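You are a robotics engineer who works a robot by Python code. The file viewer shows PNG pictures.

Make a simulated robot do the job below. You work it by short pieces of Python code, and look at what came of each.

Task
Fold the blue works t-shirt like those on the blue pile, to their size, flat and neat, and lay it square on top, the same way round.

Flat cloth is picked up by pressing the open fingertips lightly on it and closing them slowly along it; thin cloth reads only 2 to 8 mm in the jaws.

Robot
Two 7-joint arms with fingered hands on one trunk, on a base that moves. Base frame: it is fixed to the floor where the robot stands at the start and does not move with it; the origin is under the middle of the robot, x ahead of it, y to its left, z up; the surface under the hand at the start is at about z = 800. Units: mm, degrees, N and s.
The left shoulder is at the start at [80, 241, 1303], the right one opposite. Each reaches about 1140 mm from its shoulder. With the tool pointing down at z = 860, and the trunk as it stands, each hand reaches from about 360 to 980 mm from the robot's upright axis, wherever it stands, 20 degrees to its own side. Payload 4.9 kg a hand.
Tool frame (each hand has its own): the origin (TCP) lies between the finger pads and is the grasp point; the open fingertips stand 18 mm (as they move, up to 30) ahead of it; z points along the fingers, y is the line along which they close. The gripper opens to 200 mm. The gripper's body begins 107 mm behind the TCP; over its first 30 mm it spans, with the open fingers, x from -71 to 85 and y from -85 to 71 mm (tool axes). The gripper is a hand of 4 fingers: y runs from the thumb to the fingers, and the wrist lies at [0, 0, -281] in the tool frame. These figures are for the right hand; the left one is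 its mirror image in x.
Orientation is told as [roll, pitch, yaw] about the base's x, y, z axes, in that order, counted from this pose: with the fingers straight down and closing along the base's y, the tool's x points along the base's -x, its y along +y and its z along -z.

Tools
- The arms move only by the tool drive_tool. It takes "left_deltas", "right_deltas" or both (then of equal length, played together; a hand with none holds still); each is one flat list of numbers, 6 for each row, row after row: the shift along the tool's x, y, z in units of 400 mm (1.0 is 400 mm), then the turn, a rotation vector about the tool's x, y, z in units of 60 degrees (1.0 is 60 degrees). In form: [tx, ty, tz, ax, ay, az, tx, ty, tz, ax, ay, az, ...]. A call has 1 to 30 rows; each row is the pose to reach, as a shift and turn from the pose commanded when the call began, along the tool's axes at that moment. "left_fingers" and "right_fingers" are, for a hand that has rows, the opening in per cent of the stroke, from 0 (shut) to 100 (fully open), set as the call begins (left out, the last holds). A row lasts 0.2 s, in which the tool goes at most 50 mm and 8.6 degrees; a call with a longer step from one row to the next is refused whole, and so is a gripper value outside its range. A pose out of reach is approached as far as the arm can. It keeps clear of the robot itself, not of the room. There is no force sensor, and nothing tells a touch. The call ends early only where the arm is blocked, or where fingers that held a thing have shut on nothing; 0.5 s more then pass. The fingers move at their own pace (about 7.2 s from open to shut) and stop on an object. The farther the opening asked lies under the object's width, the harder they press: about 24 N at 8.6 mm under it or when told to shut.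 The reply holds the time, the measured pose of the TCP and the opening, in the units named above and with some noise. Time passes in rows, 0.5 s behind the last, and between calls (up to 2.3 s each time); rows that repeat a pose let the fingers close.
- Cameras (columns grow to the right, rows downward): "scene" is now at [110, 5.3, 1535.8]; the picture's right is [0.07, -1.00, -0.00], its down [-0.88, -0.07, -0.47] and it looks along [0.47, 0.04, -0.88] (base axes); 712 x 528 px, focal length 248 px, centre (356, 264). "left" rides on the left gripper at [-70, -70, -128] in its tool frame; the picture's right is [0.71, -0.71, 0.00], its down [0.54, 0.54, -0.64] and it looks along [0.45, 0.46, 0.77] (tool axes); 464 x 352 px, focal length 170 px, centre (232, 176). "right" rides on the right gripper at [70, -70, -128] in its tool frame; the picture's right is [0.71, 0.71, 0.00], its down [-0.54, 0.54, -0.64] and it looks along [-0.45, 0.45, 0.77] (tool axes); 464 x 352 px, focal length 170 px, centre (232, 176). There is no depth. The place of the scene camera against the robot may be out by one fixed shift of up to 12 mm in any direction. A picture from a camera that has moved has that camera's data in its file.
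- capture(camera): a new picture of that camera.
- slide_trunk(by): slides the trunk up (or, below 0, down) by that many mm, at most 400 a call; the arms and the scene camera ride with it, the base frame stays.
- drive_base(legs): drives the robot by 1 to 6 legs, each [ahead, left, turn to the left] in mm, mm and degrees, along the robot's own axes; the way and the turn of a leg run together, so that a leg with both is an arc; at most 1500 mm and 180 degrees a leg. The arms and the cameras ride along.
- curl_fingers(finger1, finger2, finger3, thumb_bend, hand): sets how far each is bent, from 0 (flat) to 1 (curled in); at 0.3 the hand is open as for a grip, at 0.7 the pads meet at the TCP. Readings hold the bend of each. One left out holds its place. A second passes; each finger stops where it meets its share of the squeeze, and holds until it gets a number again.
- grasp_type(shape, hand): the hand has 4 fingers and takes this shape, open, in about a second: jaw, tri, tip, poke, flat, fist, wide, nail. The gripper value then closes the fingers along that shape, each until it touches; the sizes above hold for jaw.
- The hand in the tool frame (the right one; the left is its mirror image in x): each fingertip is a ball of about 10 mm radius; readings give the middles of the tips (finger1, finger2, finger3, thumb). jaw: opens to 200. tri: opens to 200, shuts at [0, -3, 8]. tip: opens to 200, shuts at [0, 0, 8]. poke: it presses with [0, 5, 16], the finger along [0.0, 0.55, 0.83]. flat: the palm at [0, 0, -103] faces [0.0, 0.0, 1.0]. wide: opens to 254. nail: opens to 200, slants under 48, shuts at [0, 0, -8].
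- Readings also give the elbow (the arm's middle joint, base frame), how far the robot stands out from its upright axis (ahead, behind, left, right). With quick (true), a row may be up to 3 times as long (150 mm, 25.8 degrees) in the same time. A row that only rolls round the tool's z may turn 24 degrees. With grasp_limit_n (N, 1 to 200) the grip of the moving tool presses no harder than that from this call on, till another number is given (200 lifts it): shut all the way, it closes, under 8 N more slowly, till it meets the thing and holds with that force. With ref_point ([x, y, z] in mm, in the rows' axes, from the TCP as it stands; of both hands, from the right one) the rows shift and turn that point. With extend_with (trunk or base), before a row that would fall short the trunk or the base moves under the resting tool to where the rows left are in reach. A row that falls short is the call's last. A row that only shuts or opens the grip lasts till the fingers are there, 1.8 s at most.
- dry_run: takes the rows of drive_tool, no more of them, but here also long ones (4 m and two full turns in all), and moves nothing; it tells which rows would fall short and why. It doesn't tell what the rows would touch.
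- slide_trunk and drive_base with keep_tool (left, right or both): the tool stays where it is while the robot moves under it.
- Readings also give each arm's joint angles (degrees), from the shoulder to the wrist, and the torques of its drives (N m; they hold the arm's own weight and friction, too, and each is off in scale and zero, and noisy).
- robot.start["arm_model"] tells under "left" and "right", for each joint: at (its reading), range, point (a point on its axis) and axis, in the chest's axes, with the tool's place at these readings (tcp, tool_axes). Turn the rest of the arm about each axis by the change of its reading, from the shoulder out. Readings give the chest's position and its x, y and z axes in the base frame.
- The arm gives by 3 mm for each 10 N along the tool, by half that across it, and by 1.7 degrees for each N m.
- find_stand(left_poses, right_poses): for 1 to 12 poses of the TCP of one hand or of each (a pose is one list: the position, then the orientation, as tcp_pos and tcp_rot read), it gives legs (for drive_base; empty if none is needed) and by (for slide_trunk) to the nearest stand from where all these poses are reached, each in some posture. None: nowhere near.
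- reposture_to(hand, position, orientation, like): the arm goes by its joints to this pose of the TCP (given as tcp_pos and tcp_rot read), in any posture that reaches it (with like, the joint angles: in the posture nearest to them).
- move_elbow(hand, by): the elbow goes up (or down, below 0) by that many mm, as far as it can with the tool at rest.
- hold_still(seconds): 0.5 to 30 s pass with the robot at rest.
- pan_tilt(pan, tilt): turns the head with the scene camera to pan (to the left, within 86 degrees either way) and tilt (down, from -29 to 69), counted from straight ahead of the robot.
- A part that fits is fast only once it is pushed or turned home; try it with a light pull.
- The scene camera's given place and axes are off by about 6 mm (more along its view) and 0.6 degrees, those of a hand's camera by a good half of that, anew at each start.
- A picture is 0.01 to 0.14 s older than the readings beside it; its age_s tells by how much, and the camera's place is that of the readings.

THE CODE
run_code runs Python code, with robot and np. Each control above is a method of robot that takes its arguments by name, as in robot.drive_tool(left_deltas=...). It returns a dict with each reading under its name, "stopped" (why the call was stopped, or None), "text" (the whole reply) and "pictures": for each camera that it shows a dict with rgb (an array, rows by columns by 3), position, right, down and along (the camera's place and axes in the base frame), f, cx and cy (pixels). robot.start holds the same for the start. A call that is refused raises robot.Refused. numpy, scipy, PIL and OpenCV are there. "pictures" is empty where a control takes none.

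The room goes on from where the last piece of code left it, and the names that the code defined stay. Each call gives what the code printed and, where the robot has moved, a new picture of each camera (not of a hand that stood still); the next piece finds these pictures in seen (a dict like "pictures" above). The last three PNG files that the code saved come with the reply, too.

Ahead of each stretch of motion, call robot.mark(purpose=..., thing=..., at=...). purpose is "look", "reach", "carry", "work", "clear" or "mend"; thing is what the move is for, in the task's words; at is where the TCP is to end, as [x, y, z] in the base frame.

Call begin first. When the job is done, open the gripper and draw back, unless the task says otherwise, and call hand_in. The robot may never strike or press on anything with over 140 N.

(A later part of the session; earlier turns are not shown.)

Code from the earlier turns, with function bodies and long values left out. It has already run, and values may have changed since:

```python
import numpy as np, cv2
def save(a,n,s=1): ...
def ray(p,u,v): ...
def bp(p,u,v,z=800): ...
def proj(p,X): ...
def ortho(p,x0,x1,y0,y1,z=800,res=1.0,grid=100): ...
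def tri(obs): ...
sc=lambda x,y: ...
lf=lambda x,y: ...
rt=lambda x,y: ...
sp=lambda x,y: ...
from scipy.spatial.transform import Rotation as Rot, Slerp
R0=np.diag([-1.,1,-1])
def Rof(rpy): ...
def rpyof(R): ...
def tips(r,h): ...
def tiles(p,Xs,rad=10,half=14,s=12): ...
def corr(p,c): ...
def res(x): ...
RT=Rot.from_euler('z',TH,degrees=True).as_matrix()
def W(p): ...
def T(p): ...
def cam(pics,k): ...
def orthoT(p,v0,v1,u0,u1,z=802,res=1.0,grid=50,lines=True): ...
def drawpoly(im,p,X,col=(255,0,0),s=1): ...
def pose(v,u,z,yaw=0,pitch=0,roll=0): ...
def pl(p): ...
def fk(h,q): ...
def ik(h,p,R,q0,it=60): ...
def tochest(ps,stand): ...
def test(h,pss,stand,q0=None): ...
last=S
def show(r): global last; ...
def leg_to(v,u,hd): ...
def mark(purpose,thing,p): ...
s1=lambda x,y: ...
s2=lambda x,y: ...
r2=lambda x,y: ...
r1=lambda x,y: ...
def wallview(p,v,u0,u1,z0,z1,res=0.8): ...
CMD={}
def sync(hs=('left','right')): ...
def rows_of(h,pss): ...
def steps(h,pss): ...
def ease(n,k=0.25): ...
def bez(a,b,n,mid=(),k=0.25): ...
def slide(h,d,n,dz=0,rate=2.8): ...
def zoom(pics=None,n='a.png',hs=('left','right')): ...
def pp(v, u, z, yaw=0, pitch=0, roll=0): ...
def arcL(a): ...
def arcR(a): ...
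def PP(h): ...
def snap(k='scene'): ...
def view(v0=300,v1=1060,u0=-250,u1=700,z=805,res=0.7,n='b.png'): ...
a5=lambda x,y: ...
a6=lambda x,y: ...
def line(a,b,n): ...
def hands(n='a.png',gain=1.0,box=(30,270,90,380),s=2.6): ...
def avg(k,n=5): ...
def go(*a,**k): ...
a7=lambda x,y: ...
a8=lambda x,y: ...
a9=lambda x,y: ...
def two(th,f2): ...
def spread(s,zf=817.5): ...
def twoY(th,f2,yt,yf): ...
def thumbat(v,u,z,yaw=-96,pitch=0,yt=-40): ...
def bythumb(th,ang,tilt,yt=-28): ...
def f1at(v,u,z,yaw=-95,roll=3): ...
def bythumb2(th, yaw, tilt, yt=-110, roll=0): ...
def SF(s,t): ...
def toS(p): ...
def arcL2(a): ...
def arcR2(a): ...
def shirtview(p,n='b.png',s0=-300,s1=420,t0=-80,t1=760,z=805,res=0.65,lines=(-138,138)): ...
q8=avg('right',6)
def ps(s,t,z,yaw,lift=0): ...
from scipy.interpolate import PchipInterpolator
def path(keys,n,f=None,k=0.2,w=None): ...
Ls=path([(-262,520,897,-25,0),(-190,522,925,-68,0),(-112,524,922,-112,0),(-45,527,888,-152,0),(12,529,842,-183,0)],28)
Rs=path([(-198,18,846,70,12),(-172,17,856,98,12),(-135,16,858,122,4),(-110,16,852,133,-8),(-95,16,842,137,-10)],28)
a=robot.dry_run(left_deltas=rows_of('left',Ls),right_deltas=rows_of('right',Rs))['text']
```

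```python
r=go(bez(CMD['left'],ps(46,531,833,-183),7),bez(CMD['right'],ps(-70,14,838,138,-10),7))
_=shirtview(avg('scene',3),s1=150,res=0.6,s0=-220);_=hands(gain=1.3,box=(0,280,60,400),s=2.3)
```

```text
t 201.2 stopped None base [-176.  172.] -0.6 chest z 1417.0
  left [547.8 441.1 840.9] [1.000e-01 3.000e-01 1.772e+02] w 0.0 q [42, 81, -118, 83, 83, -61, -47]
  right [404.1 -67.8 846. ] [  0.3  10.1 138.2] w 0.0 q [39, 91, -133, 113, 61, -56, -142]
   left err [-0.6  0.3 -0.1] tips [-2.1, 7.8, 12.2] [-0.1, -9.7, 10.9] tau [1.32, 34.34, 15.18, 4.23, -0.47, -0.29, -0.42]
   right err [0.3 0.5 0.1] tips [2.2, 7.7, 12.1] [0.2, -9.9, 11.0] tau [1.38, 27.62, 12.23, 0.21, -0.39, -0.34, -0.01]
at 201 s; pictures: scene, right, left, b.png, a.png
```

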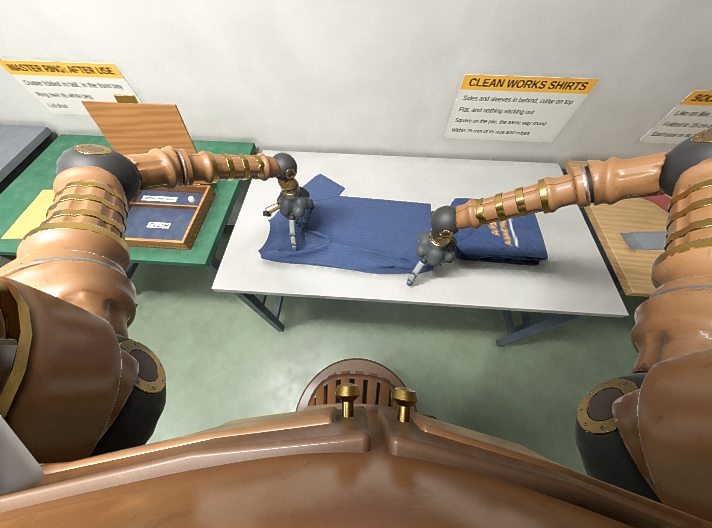

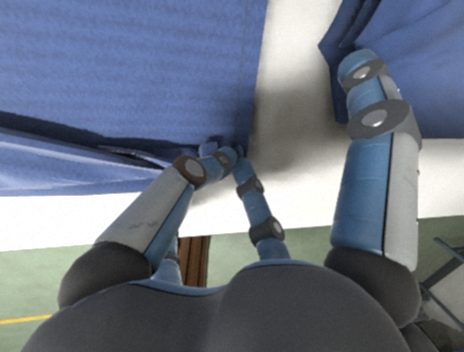

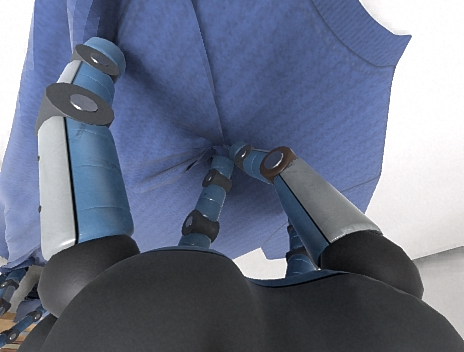

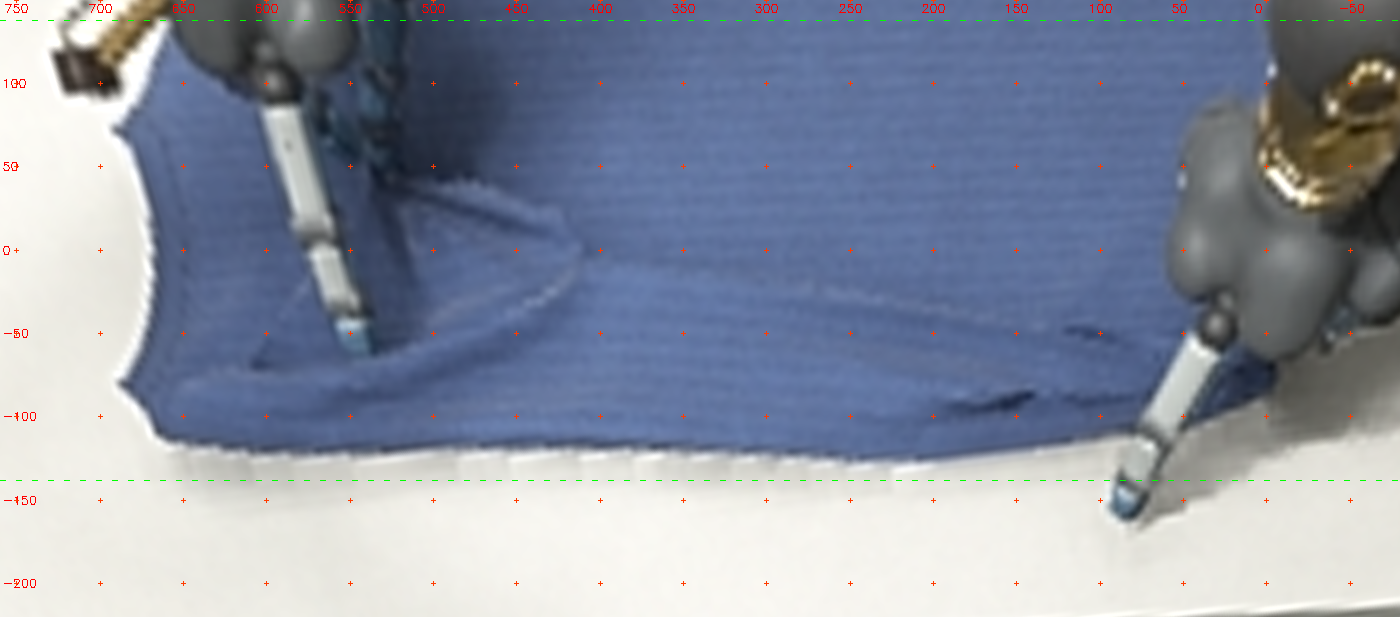

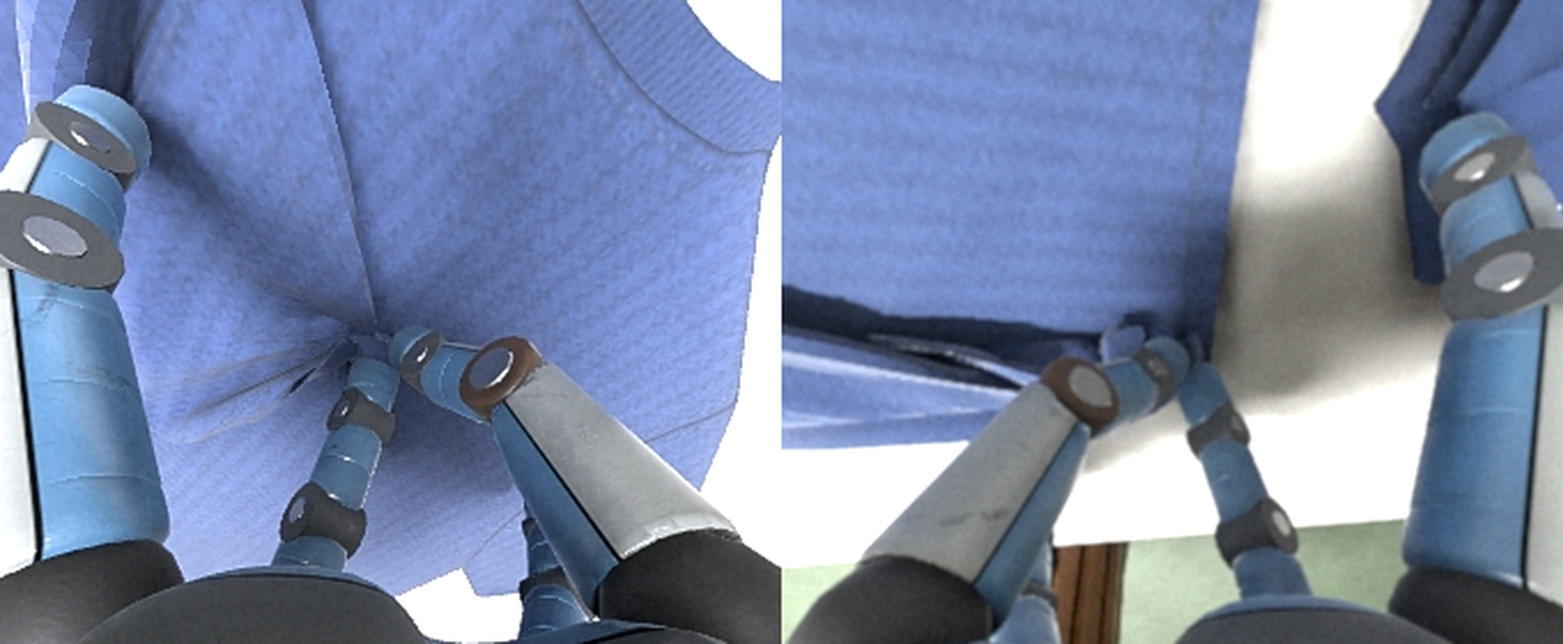

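```python
p=avg('scene',6)
save(p['rgb'],'c.png',2)
shirtview(p,'b.png',s0=-300,s1=420,t0=-80,t1=760,z=806,res=0.65)
hs={h:avg(h,4) for h in ('left','right')}
save(np.hstack([hs[h]['rgb'] for h in hs]),'a.png',2)
print(last.keys())
```

```text
dict_keys(['stopped', 'text', 'clock', 'left_tcp_pos', 'left_tcp_rot', 'left_grip_width', 'left_shape', 'left_bend', 'left_fingertips', 'left_joint angles', 'left_joint torques', 'left_elbow', 'right_tcp_pos', 'right_tcp_rot', 'right_grip_width', 'right_shape', 'right_bend', 'right_fingertips', 'right_joint angles', 'right_joint torques', 'right_elbow', "left joints allow a turn about the tool's z of", "right joints allow a turn about the tool's z of", 'trunk travel left (down, up)', 'robot x, y, heading', 'stands out', 'chest position', 'chest axes', 'head pan, tilt', 'pictures'])
at 201 s; pictures: c.png, b.png, a.png
```

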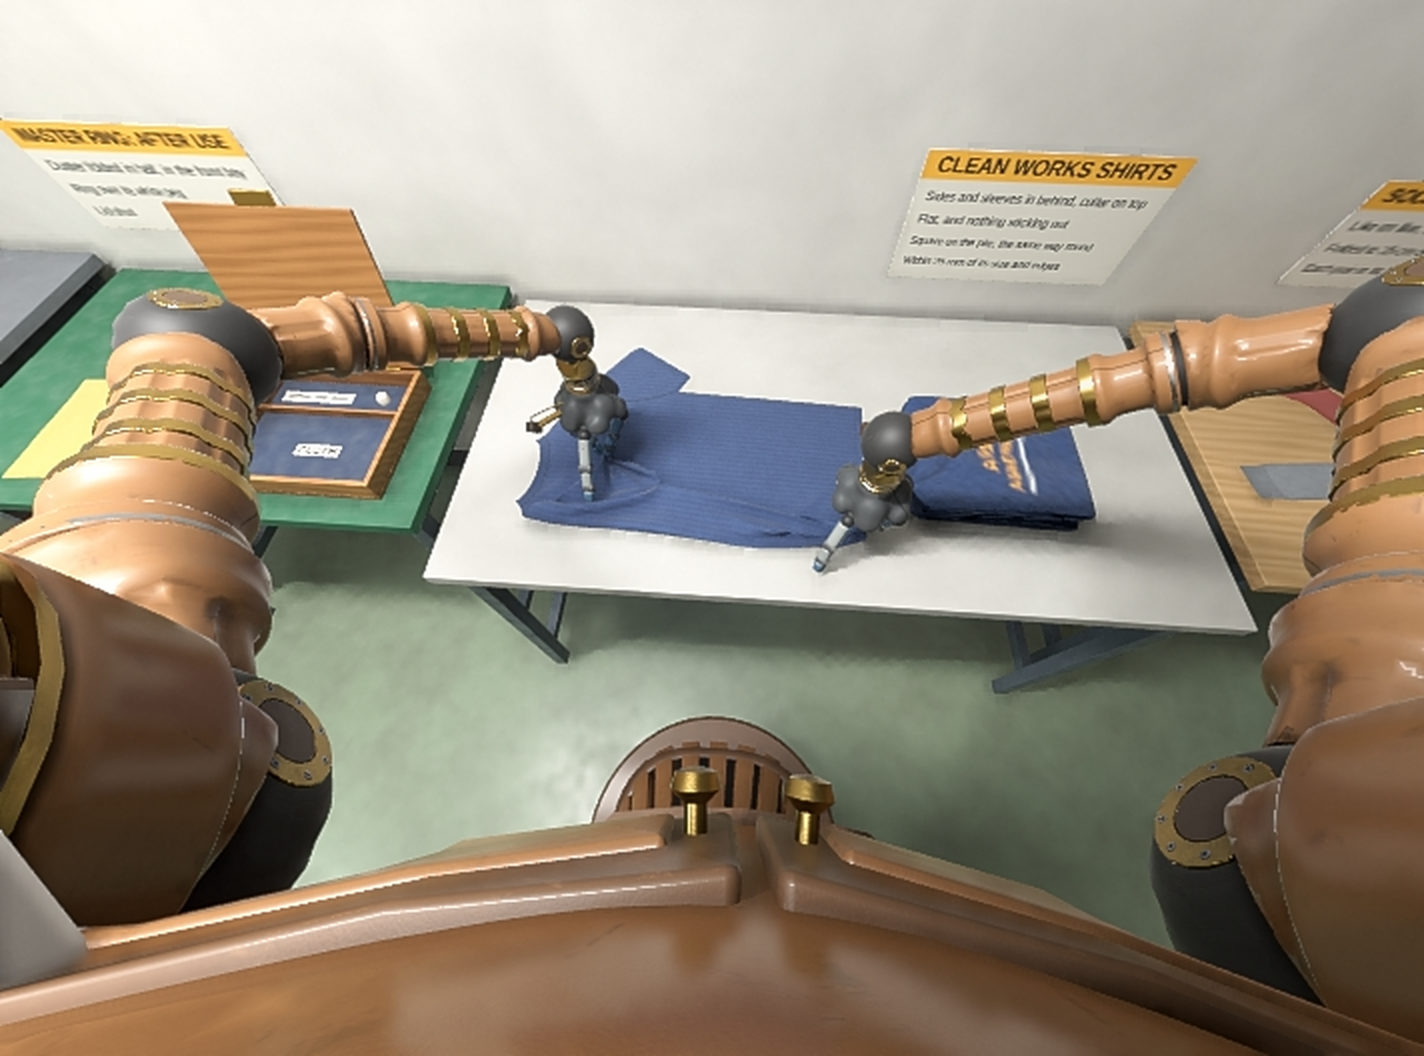

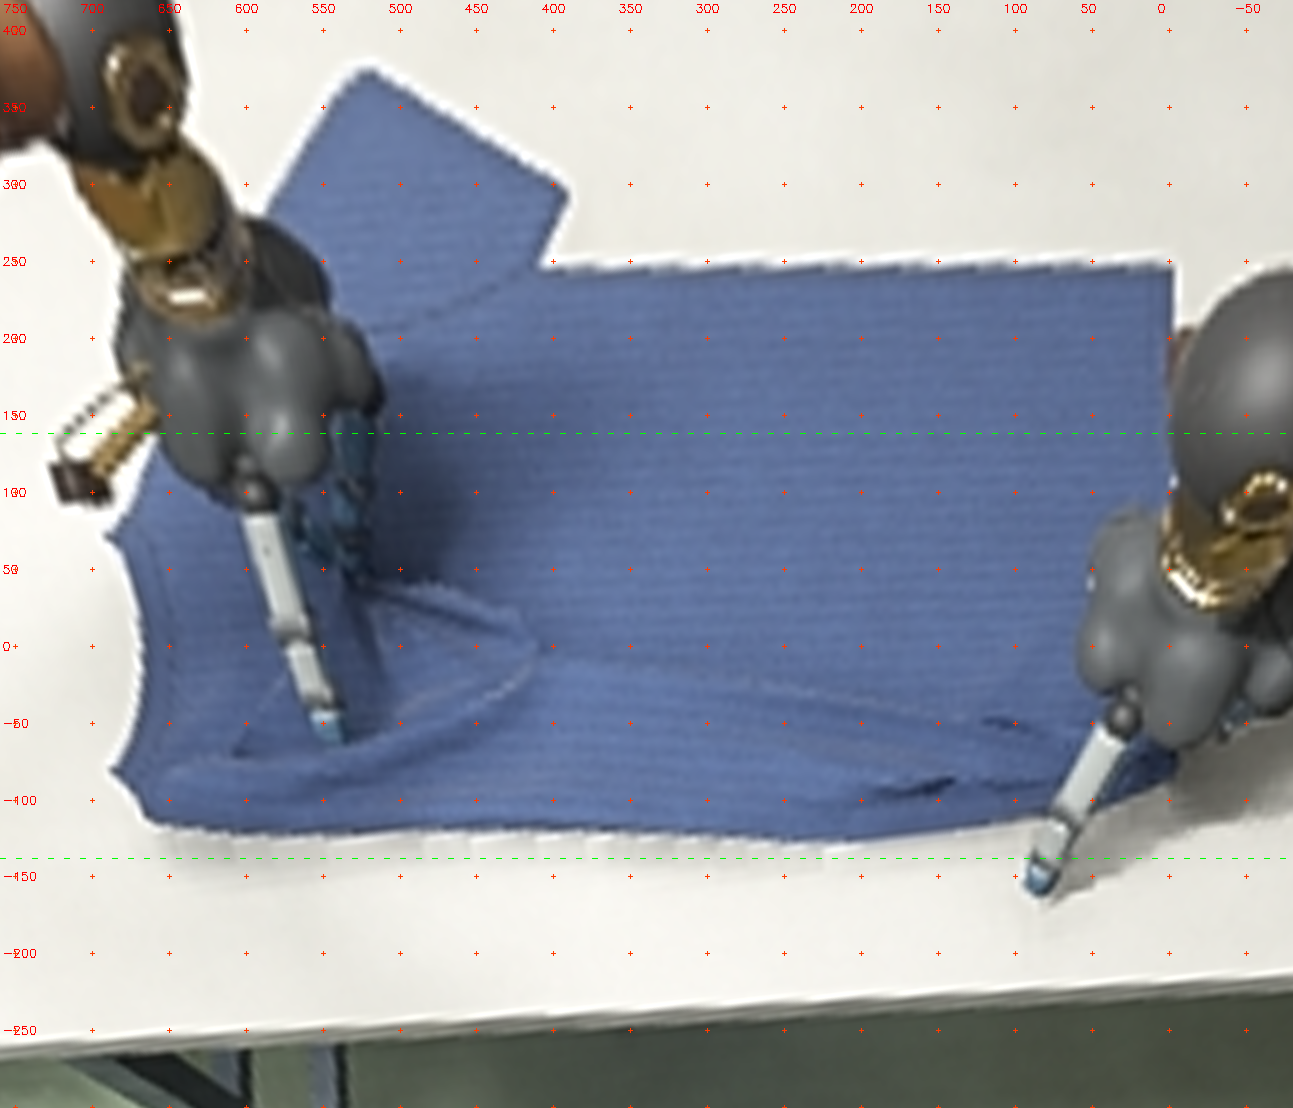

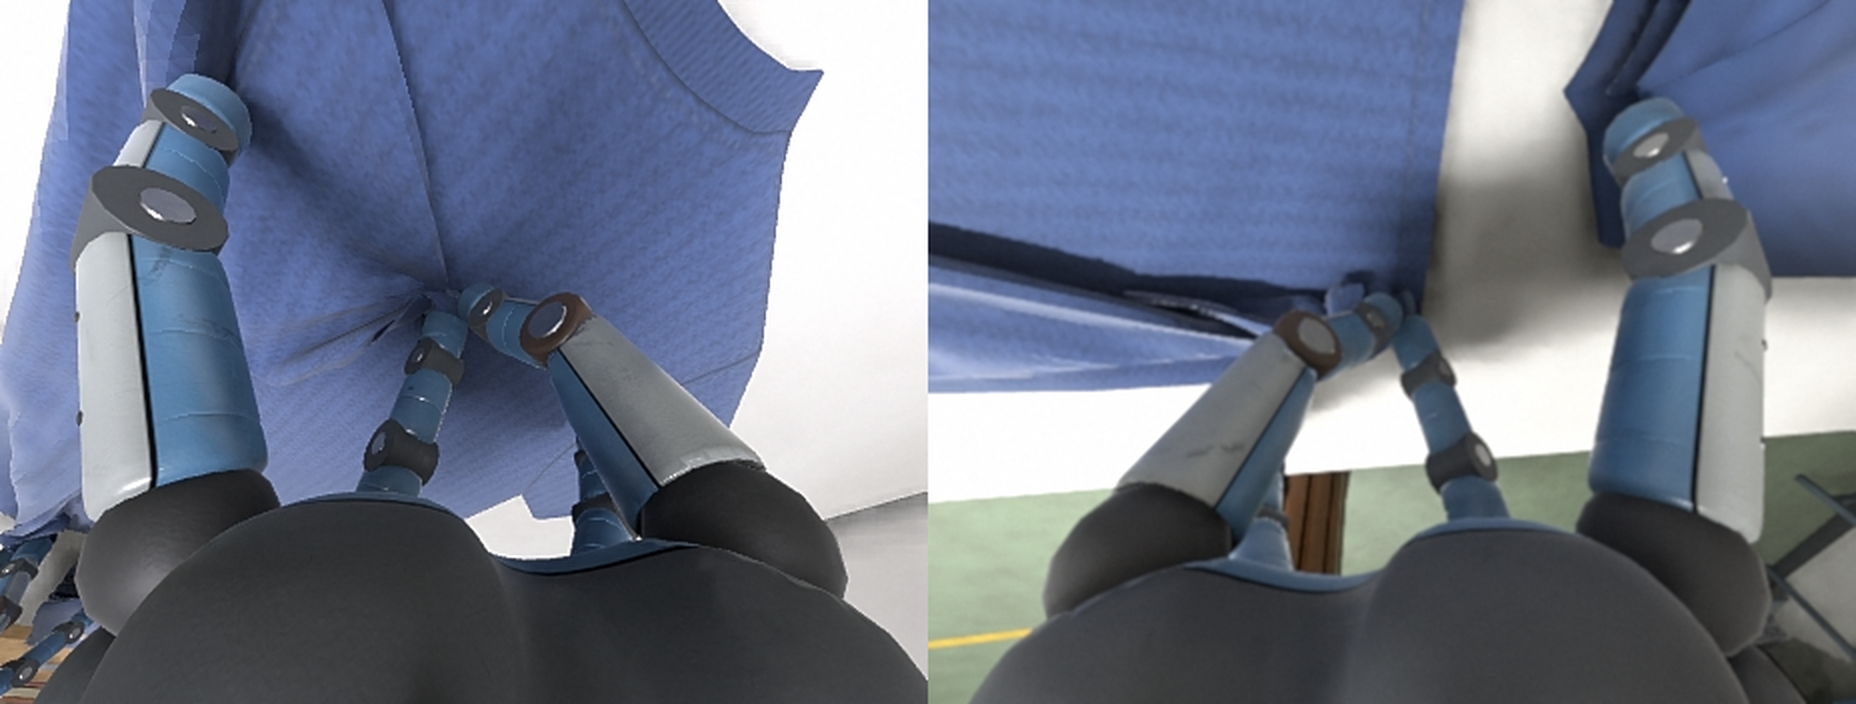

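```python
p=avg('scene',12);pl=avg('left',8);pr=avg('right',8)
def enh(im,lo=40,hi=170): return np.clip((im.astype(float)-lo)*255/(hi-lo),0,255).astype(np.uint8)
def sv(p,z,s0,s1,t0,t1,res=0.5,lo=30,hi=190):
    q=dict(p);q['rgb']=enh(p['rgb'],lo,hi);return shirtview(q,None,s0,s1,t0,t1,z,res)
save(np.vstack([np.hstack([sv(p,z,-170,70,330,720,0.45),sv(pl,z,-170,70,330,720,0.45,40,230)]) for z in (805,825)]),'a.png')
save(enh(pl['rgb'],40,230)[0:300,0:300],'b.png',4)
save(enh(p['rgb'],30,190)[200:290,250:450],'c.png',8)
for h in ('left','right'):
    print(h,[ (toS(T(x)).round(0).tolist(),round(x[2])) for x in tips(last,h)], 'cam',toS(T((pl if h=='left' else pr)['position'])),(pl if h=='left' else pr)['position'][2])
print(toS(T(p['position'])),p['position'][2])
```

```text
left [([-71.0, 531.0], 834), ([43.0, 523.0], 829), ([162.0, 532.0], 835), ([45.0, 541.0], 830)] cam [-23.8936644  599.79711581] 968.3044593149879
right [([19.0, -56.0], 859), ([-72.0, 7.0], 835), ([-159.0, 86.0], 819), ([-63.0, 22.0], 835)] cam [10.05433783 43.92493964] 982.2871296922913
[-545.89537264  232.80060056] 1652.648599150957
at 201 s; pictures: a.png, b.png, c.png
```

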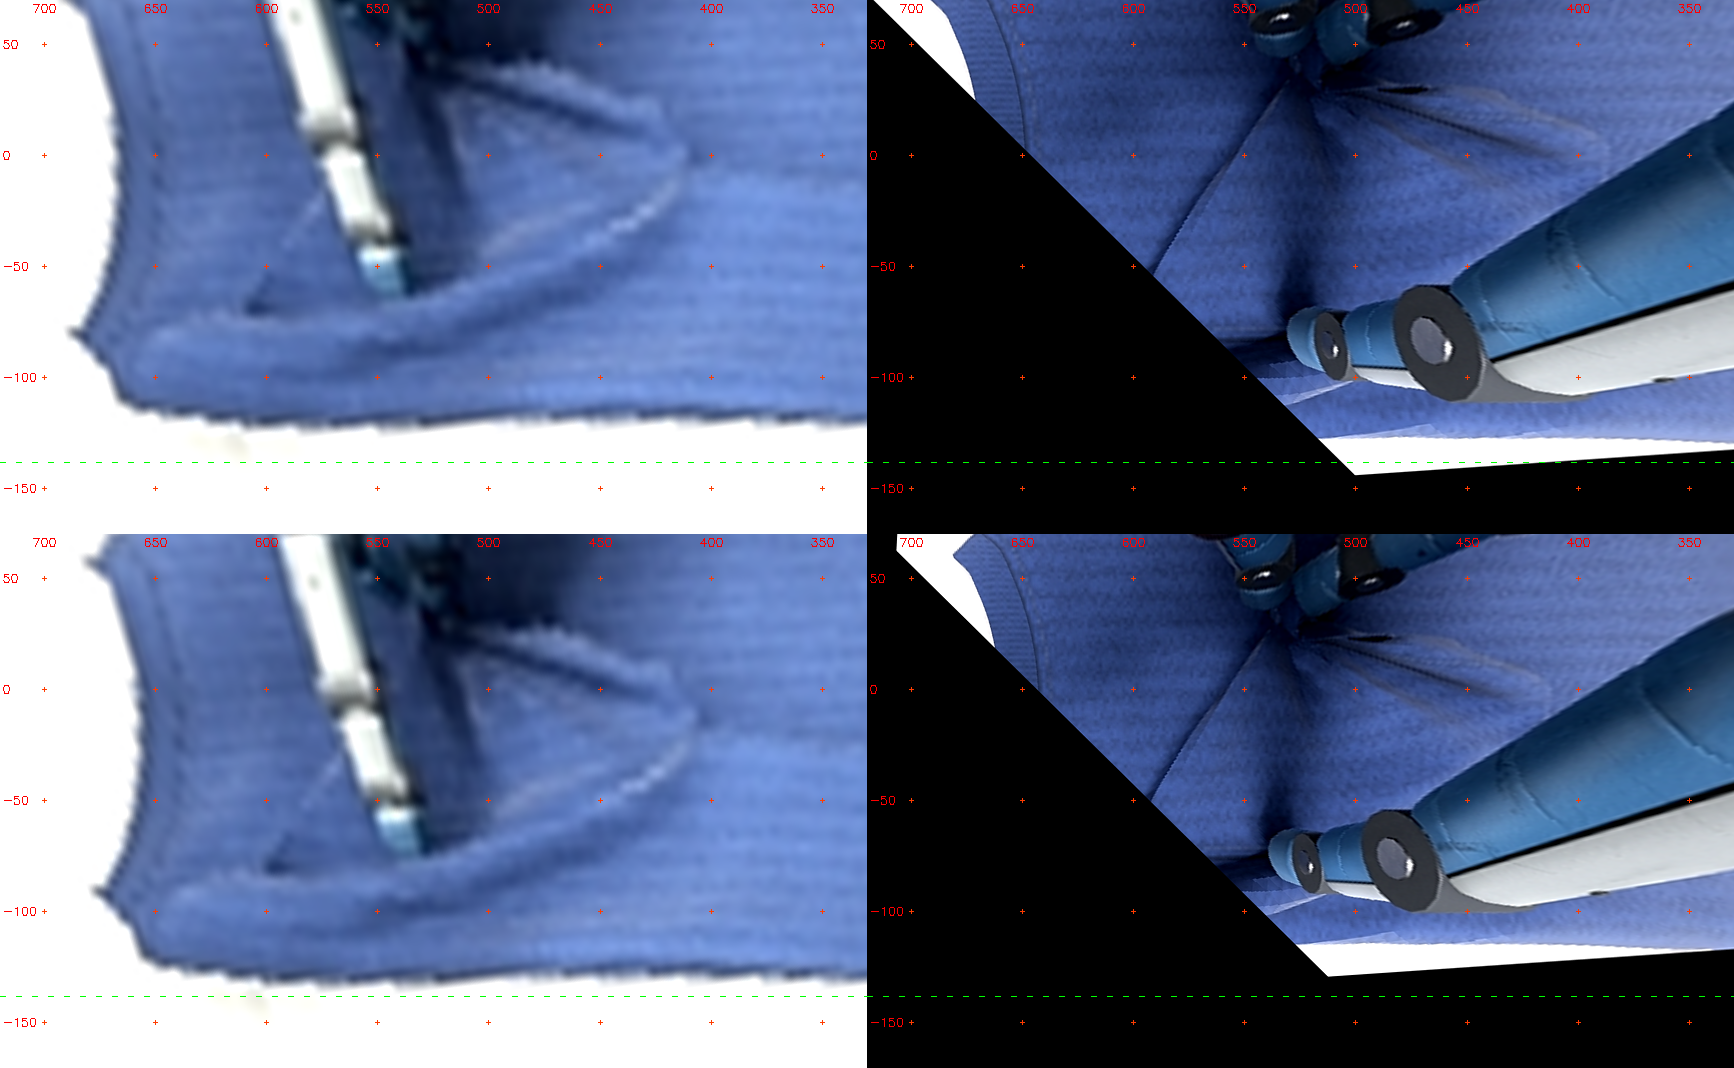

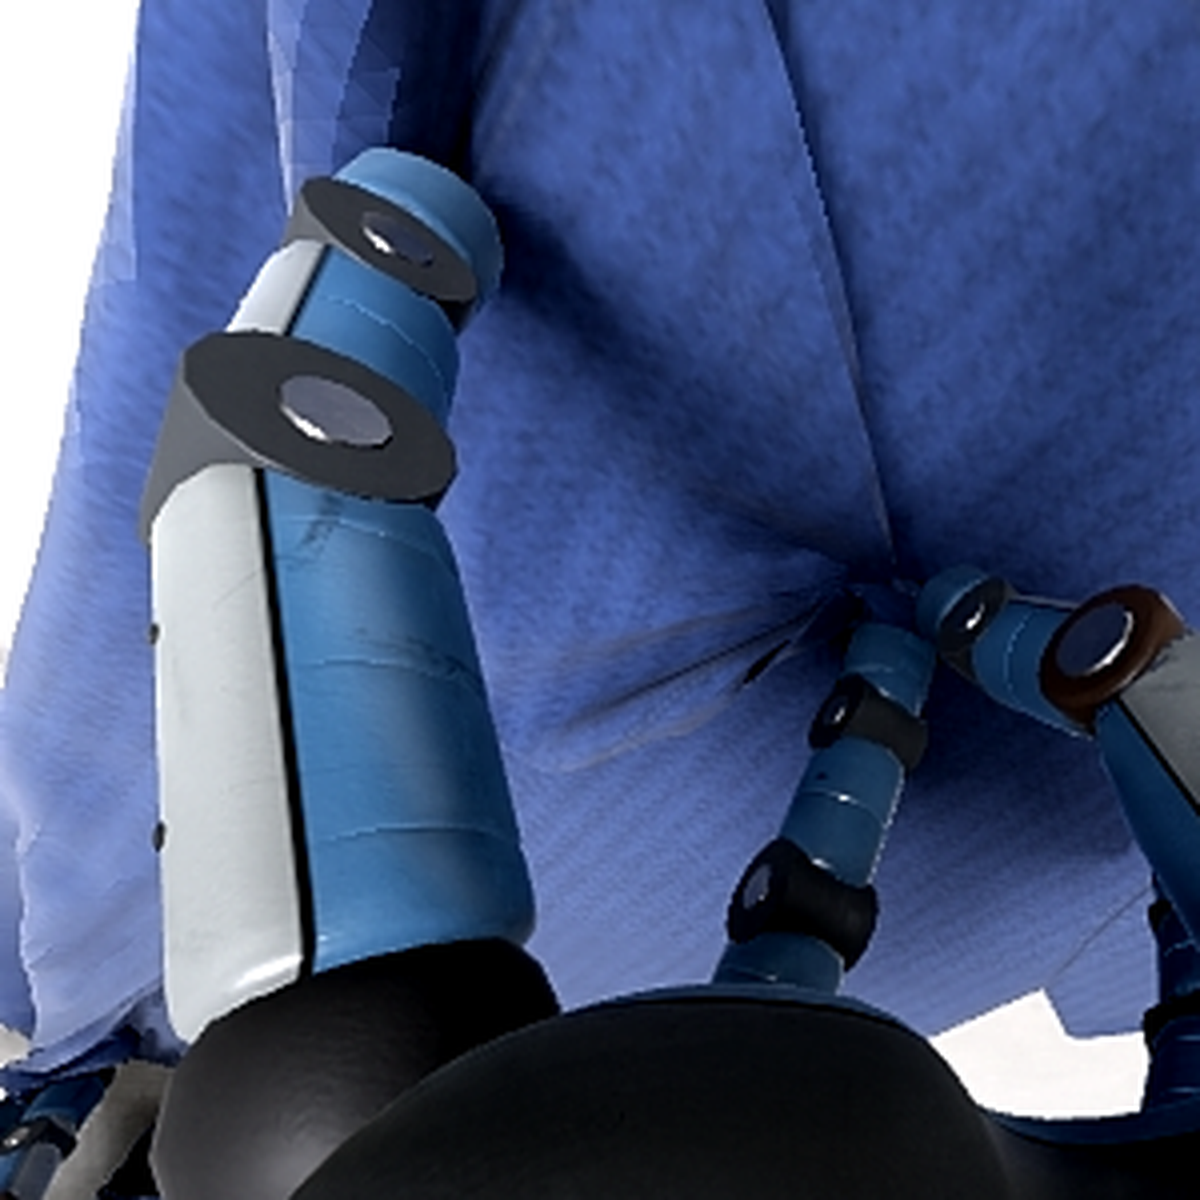

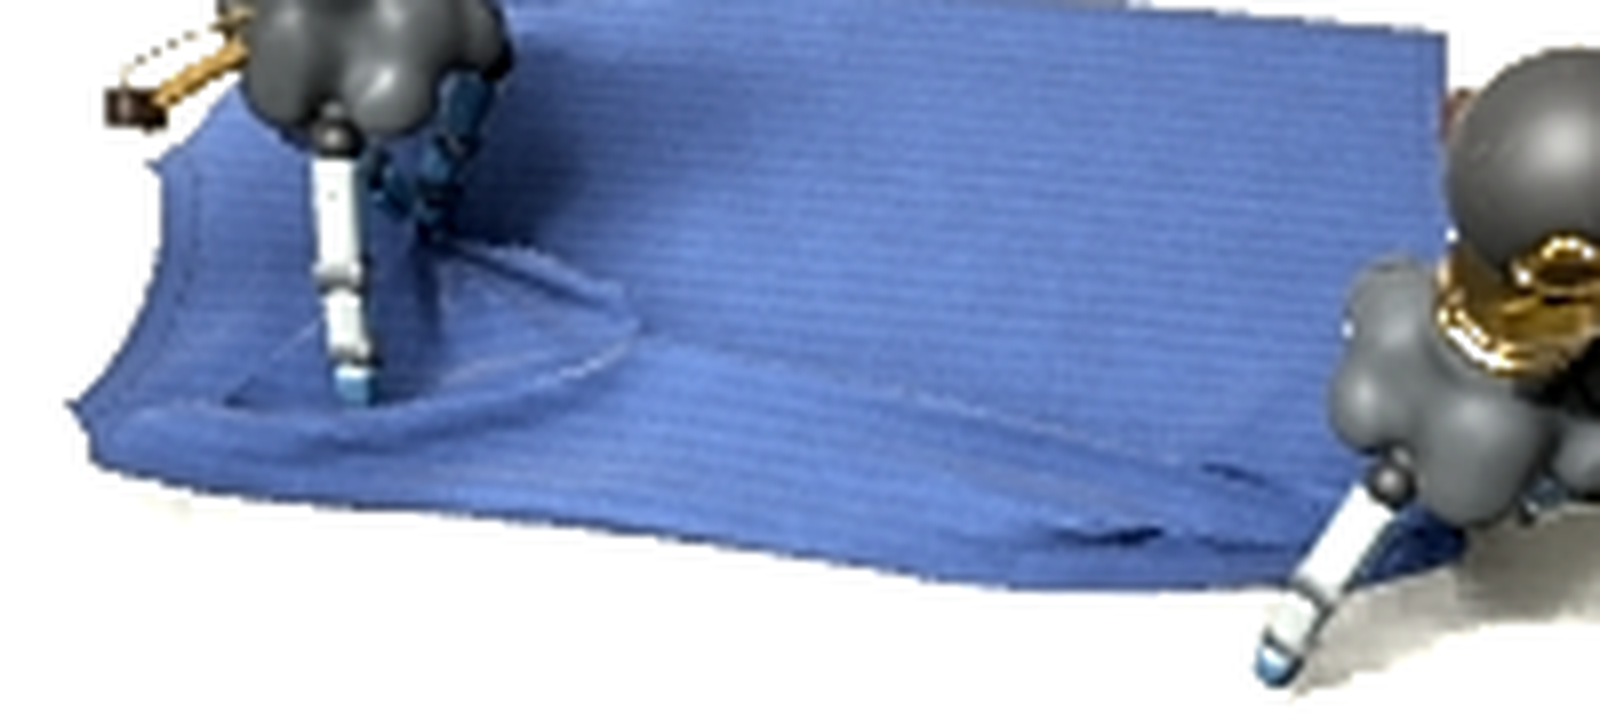

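```python
save(enh(pr['rgb'],20,220)[60:260,0:320],'a.png',5)
save(np.vstack([np.hstack([sv(p,z,-170,30,-50,330,0.45),sv(pr,z,-170,30,-50,330,0.45,20,220)]) for z in (805,825)]),'b.png')
save(enh(pl['rgb'],30,230)[170:352,0:140],'c.png',7)
```

```text
at 201 s; pictures: a.png, b.png, c.png
```

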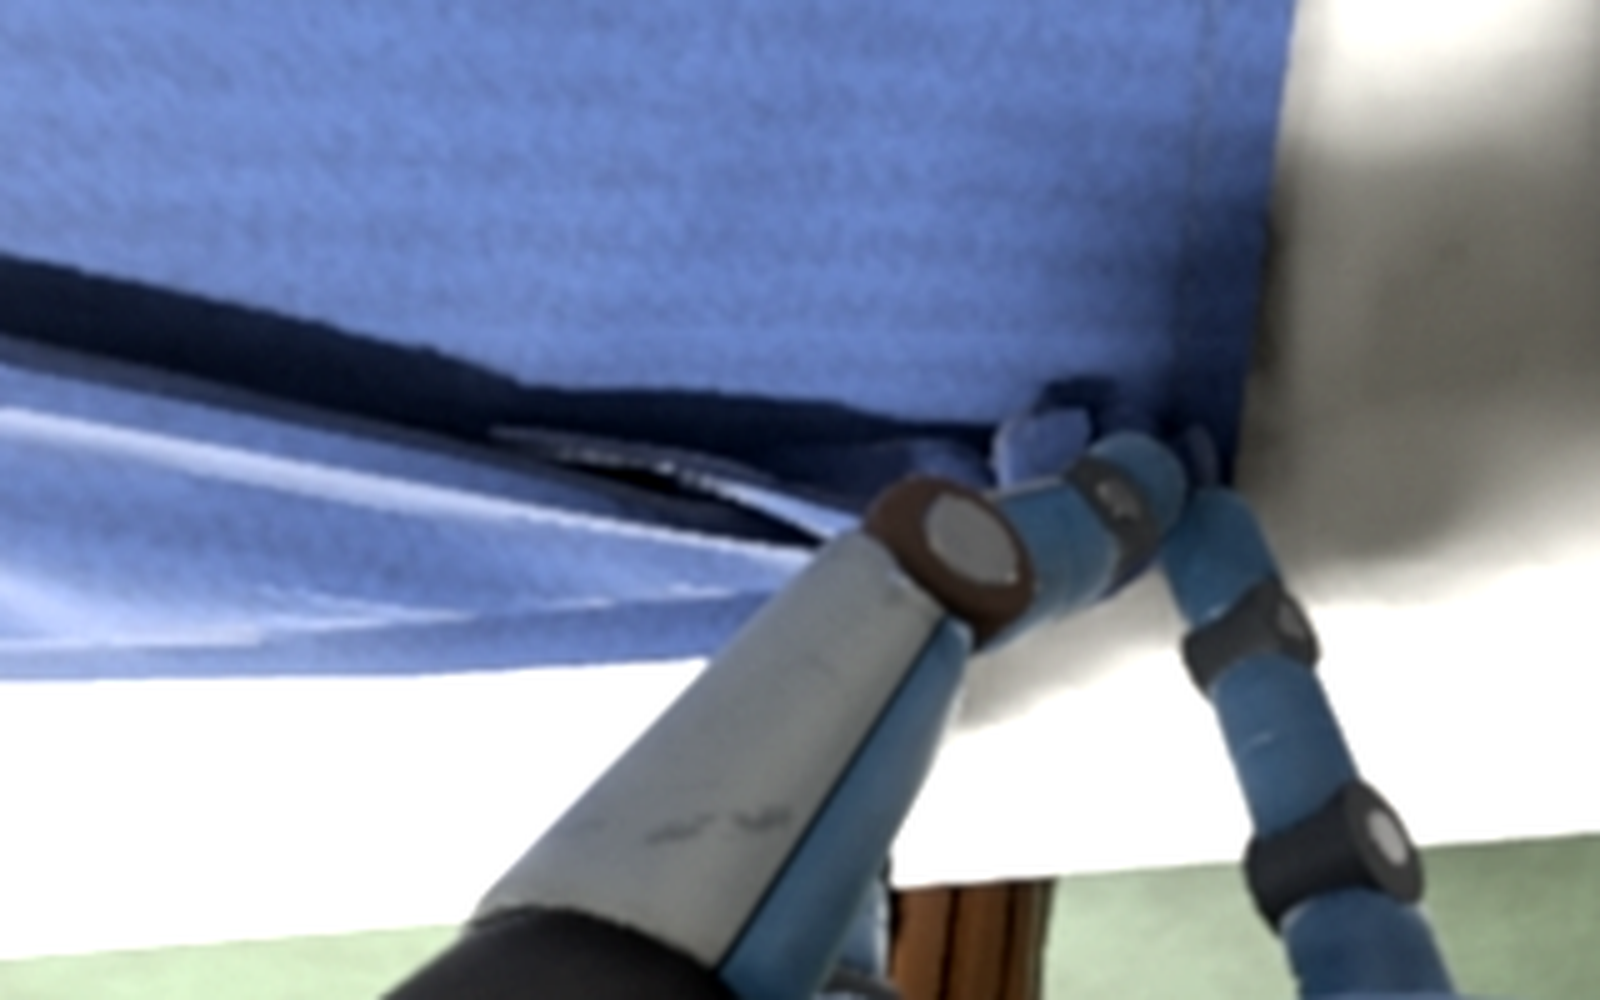

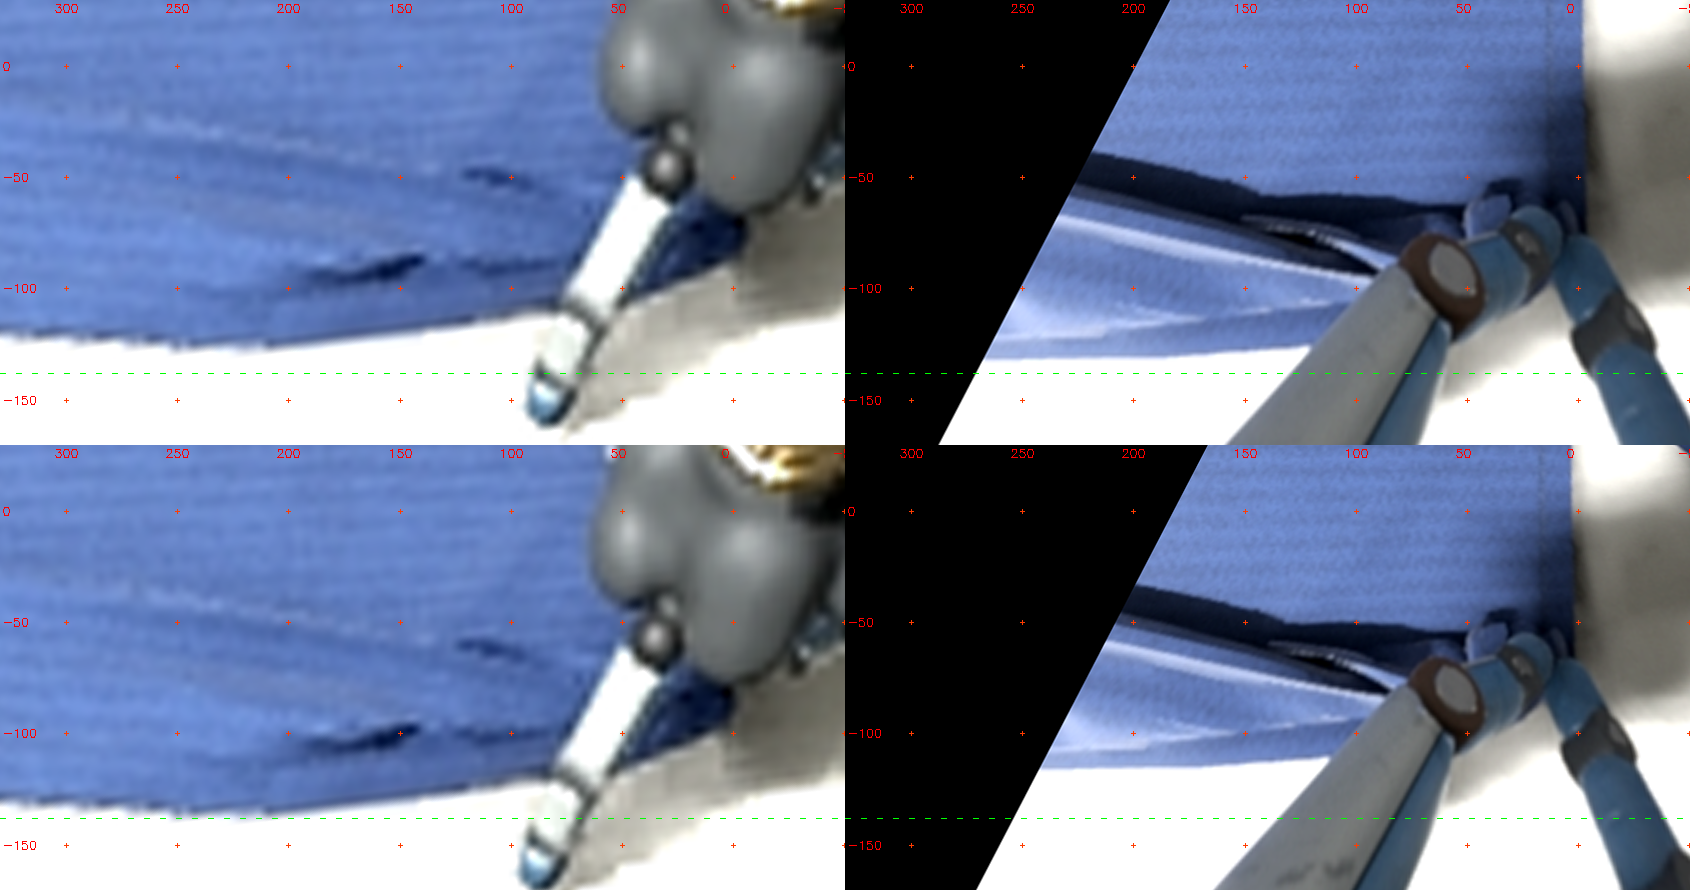

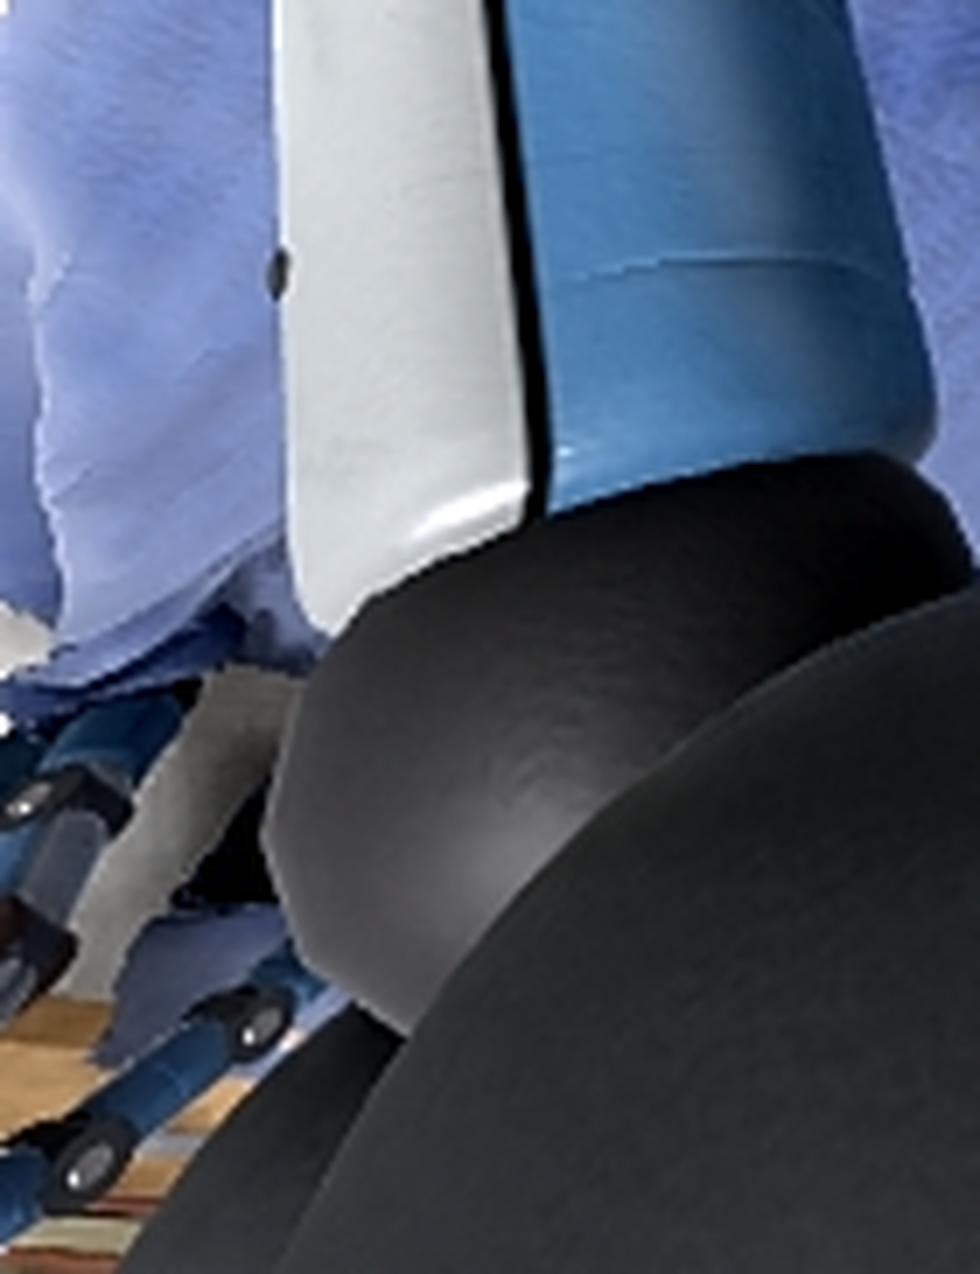

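```python
L=path([[46,531,833,-183,0],[5,531,888,-183,0],[-60,531,962,-183,0]],10)
Rr=path([[-70,14,838,138,-10],[-82,14,860,138,-8],[-105,14,886,138,-5]],10)
print(steps('left',L),steps('right',Rr))
mark('mend','blue works t-shirt (near flap)',T(L[-1][0]))
r=go(L,Rr)
def look(n=5,z=806,s0=-300,s1=420,gain=1.15):
    global p,pl,pr
    p=avg('scene',n);pl=avg('left',3);pr=avg('right',3)
    q=dict(p);q['rgb']=enh(p['rgb'],20,210)
    shirtview(q,'b.png',s0=s0,s1=s1,t0=-80,t1=760,z=z,res=0.6)
    save(np.clip(np.hstack([pl['rgb'],pr['rgb']])*gain,0,255),'a.png',2)
look(s1=250)
```

```text
(np.float64(24.3), np.float64(0.0)) (np.float64(8.5), np.float64(0.7))
t 203.7 stopped None base [-176.  172.] -0.6 chest z 1418.3
  left [442.  447.2 970.2] [1.000e-01 2.000e-01 1.772e+02] w 0.0 q [54, 93, -114, 111, 83, -66, -34]
  right [369.6 -65.9 893.7] [-1.00e-01  4.80e+00  1.38e+02] w 0.0 q [44, 96, -130, 120, 68, -55, -146]
   left err [-0.5  0.7  0.2] tips [-2.1, 7.8, 12.2] [-0.1, -9.7, 10.9] tau [-0.99, 29.17, 15.52, 3.83, -0.15, -0.49, -0.47]
   right err [ 0.2  1.1 -0.3] tips [2.2, 9.0, 12.5] [-0.1, -9.3, 10.4] tau [0.53, 26.09, 12.42, 0.06, 0.0, -0.16, -0.12]
at 205 s; pictures: scene, right, left, b.png, a.png
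```

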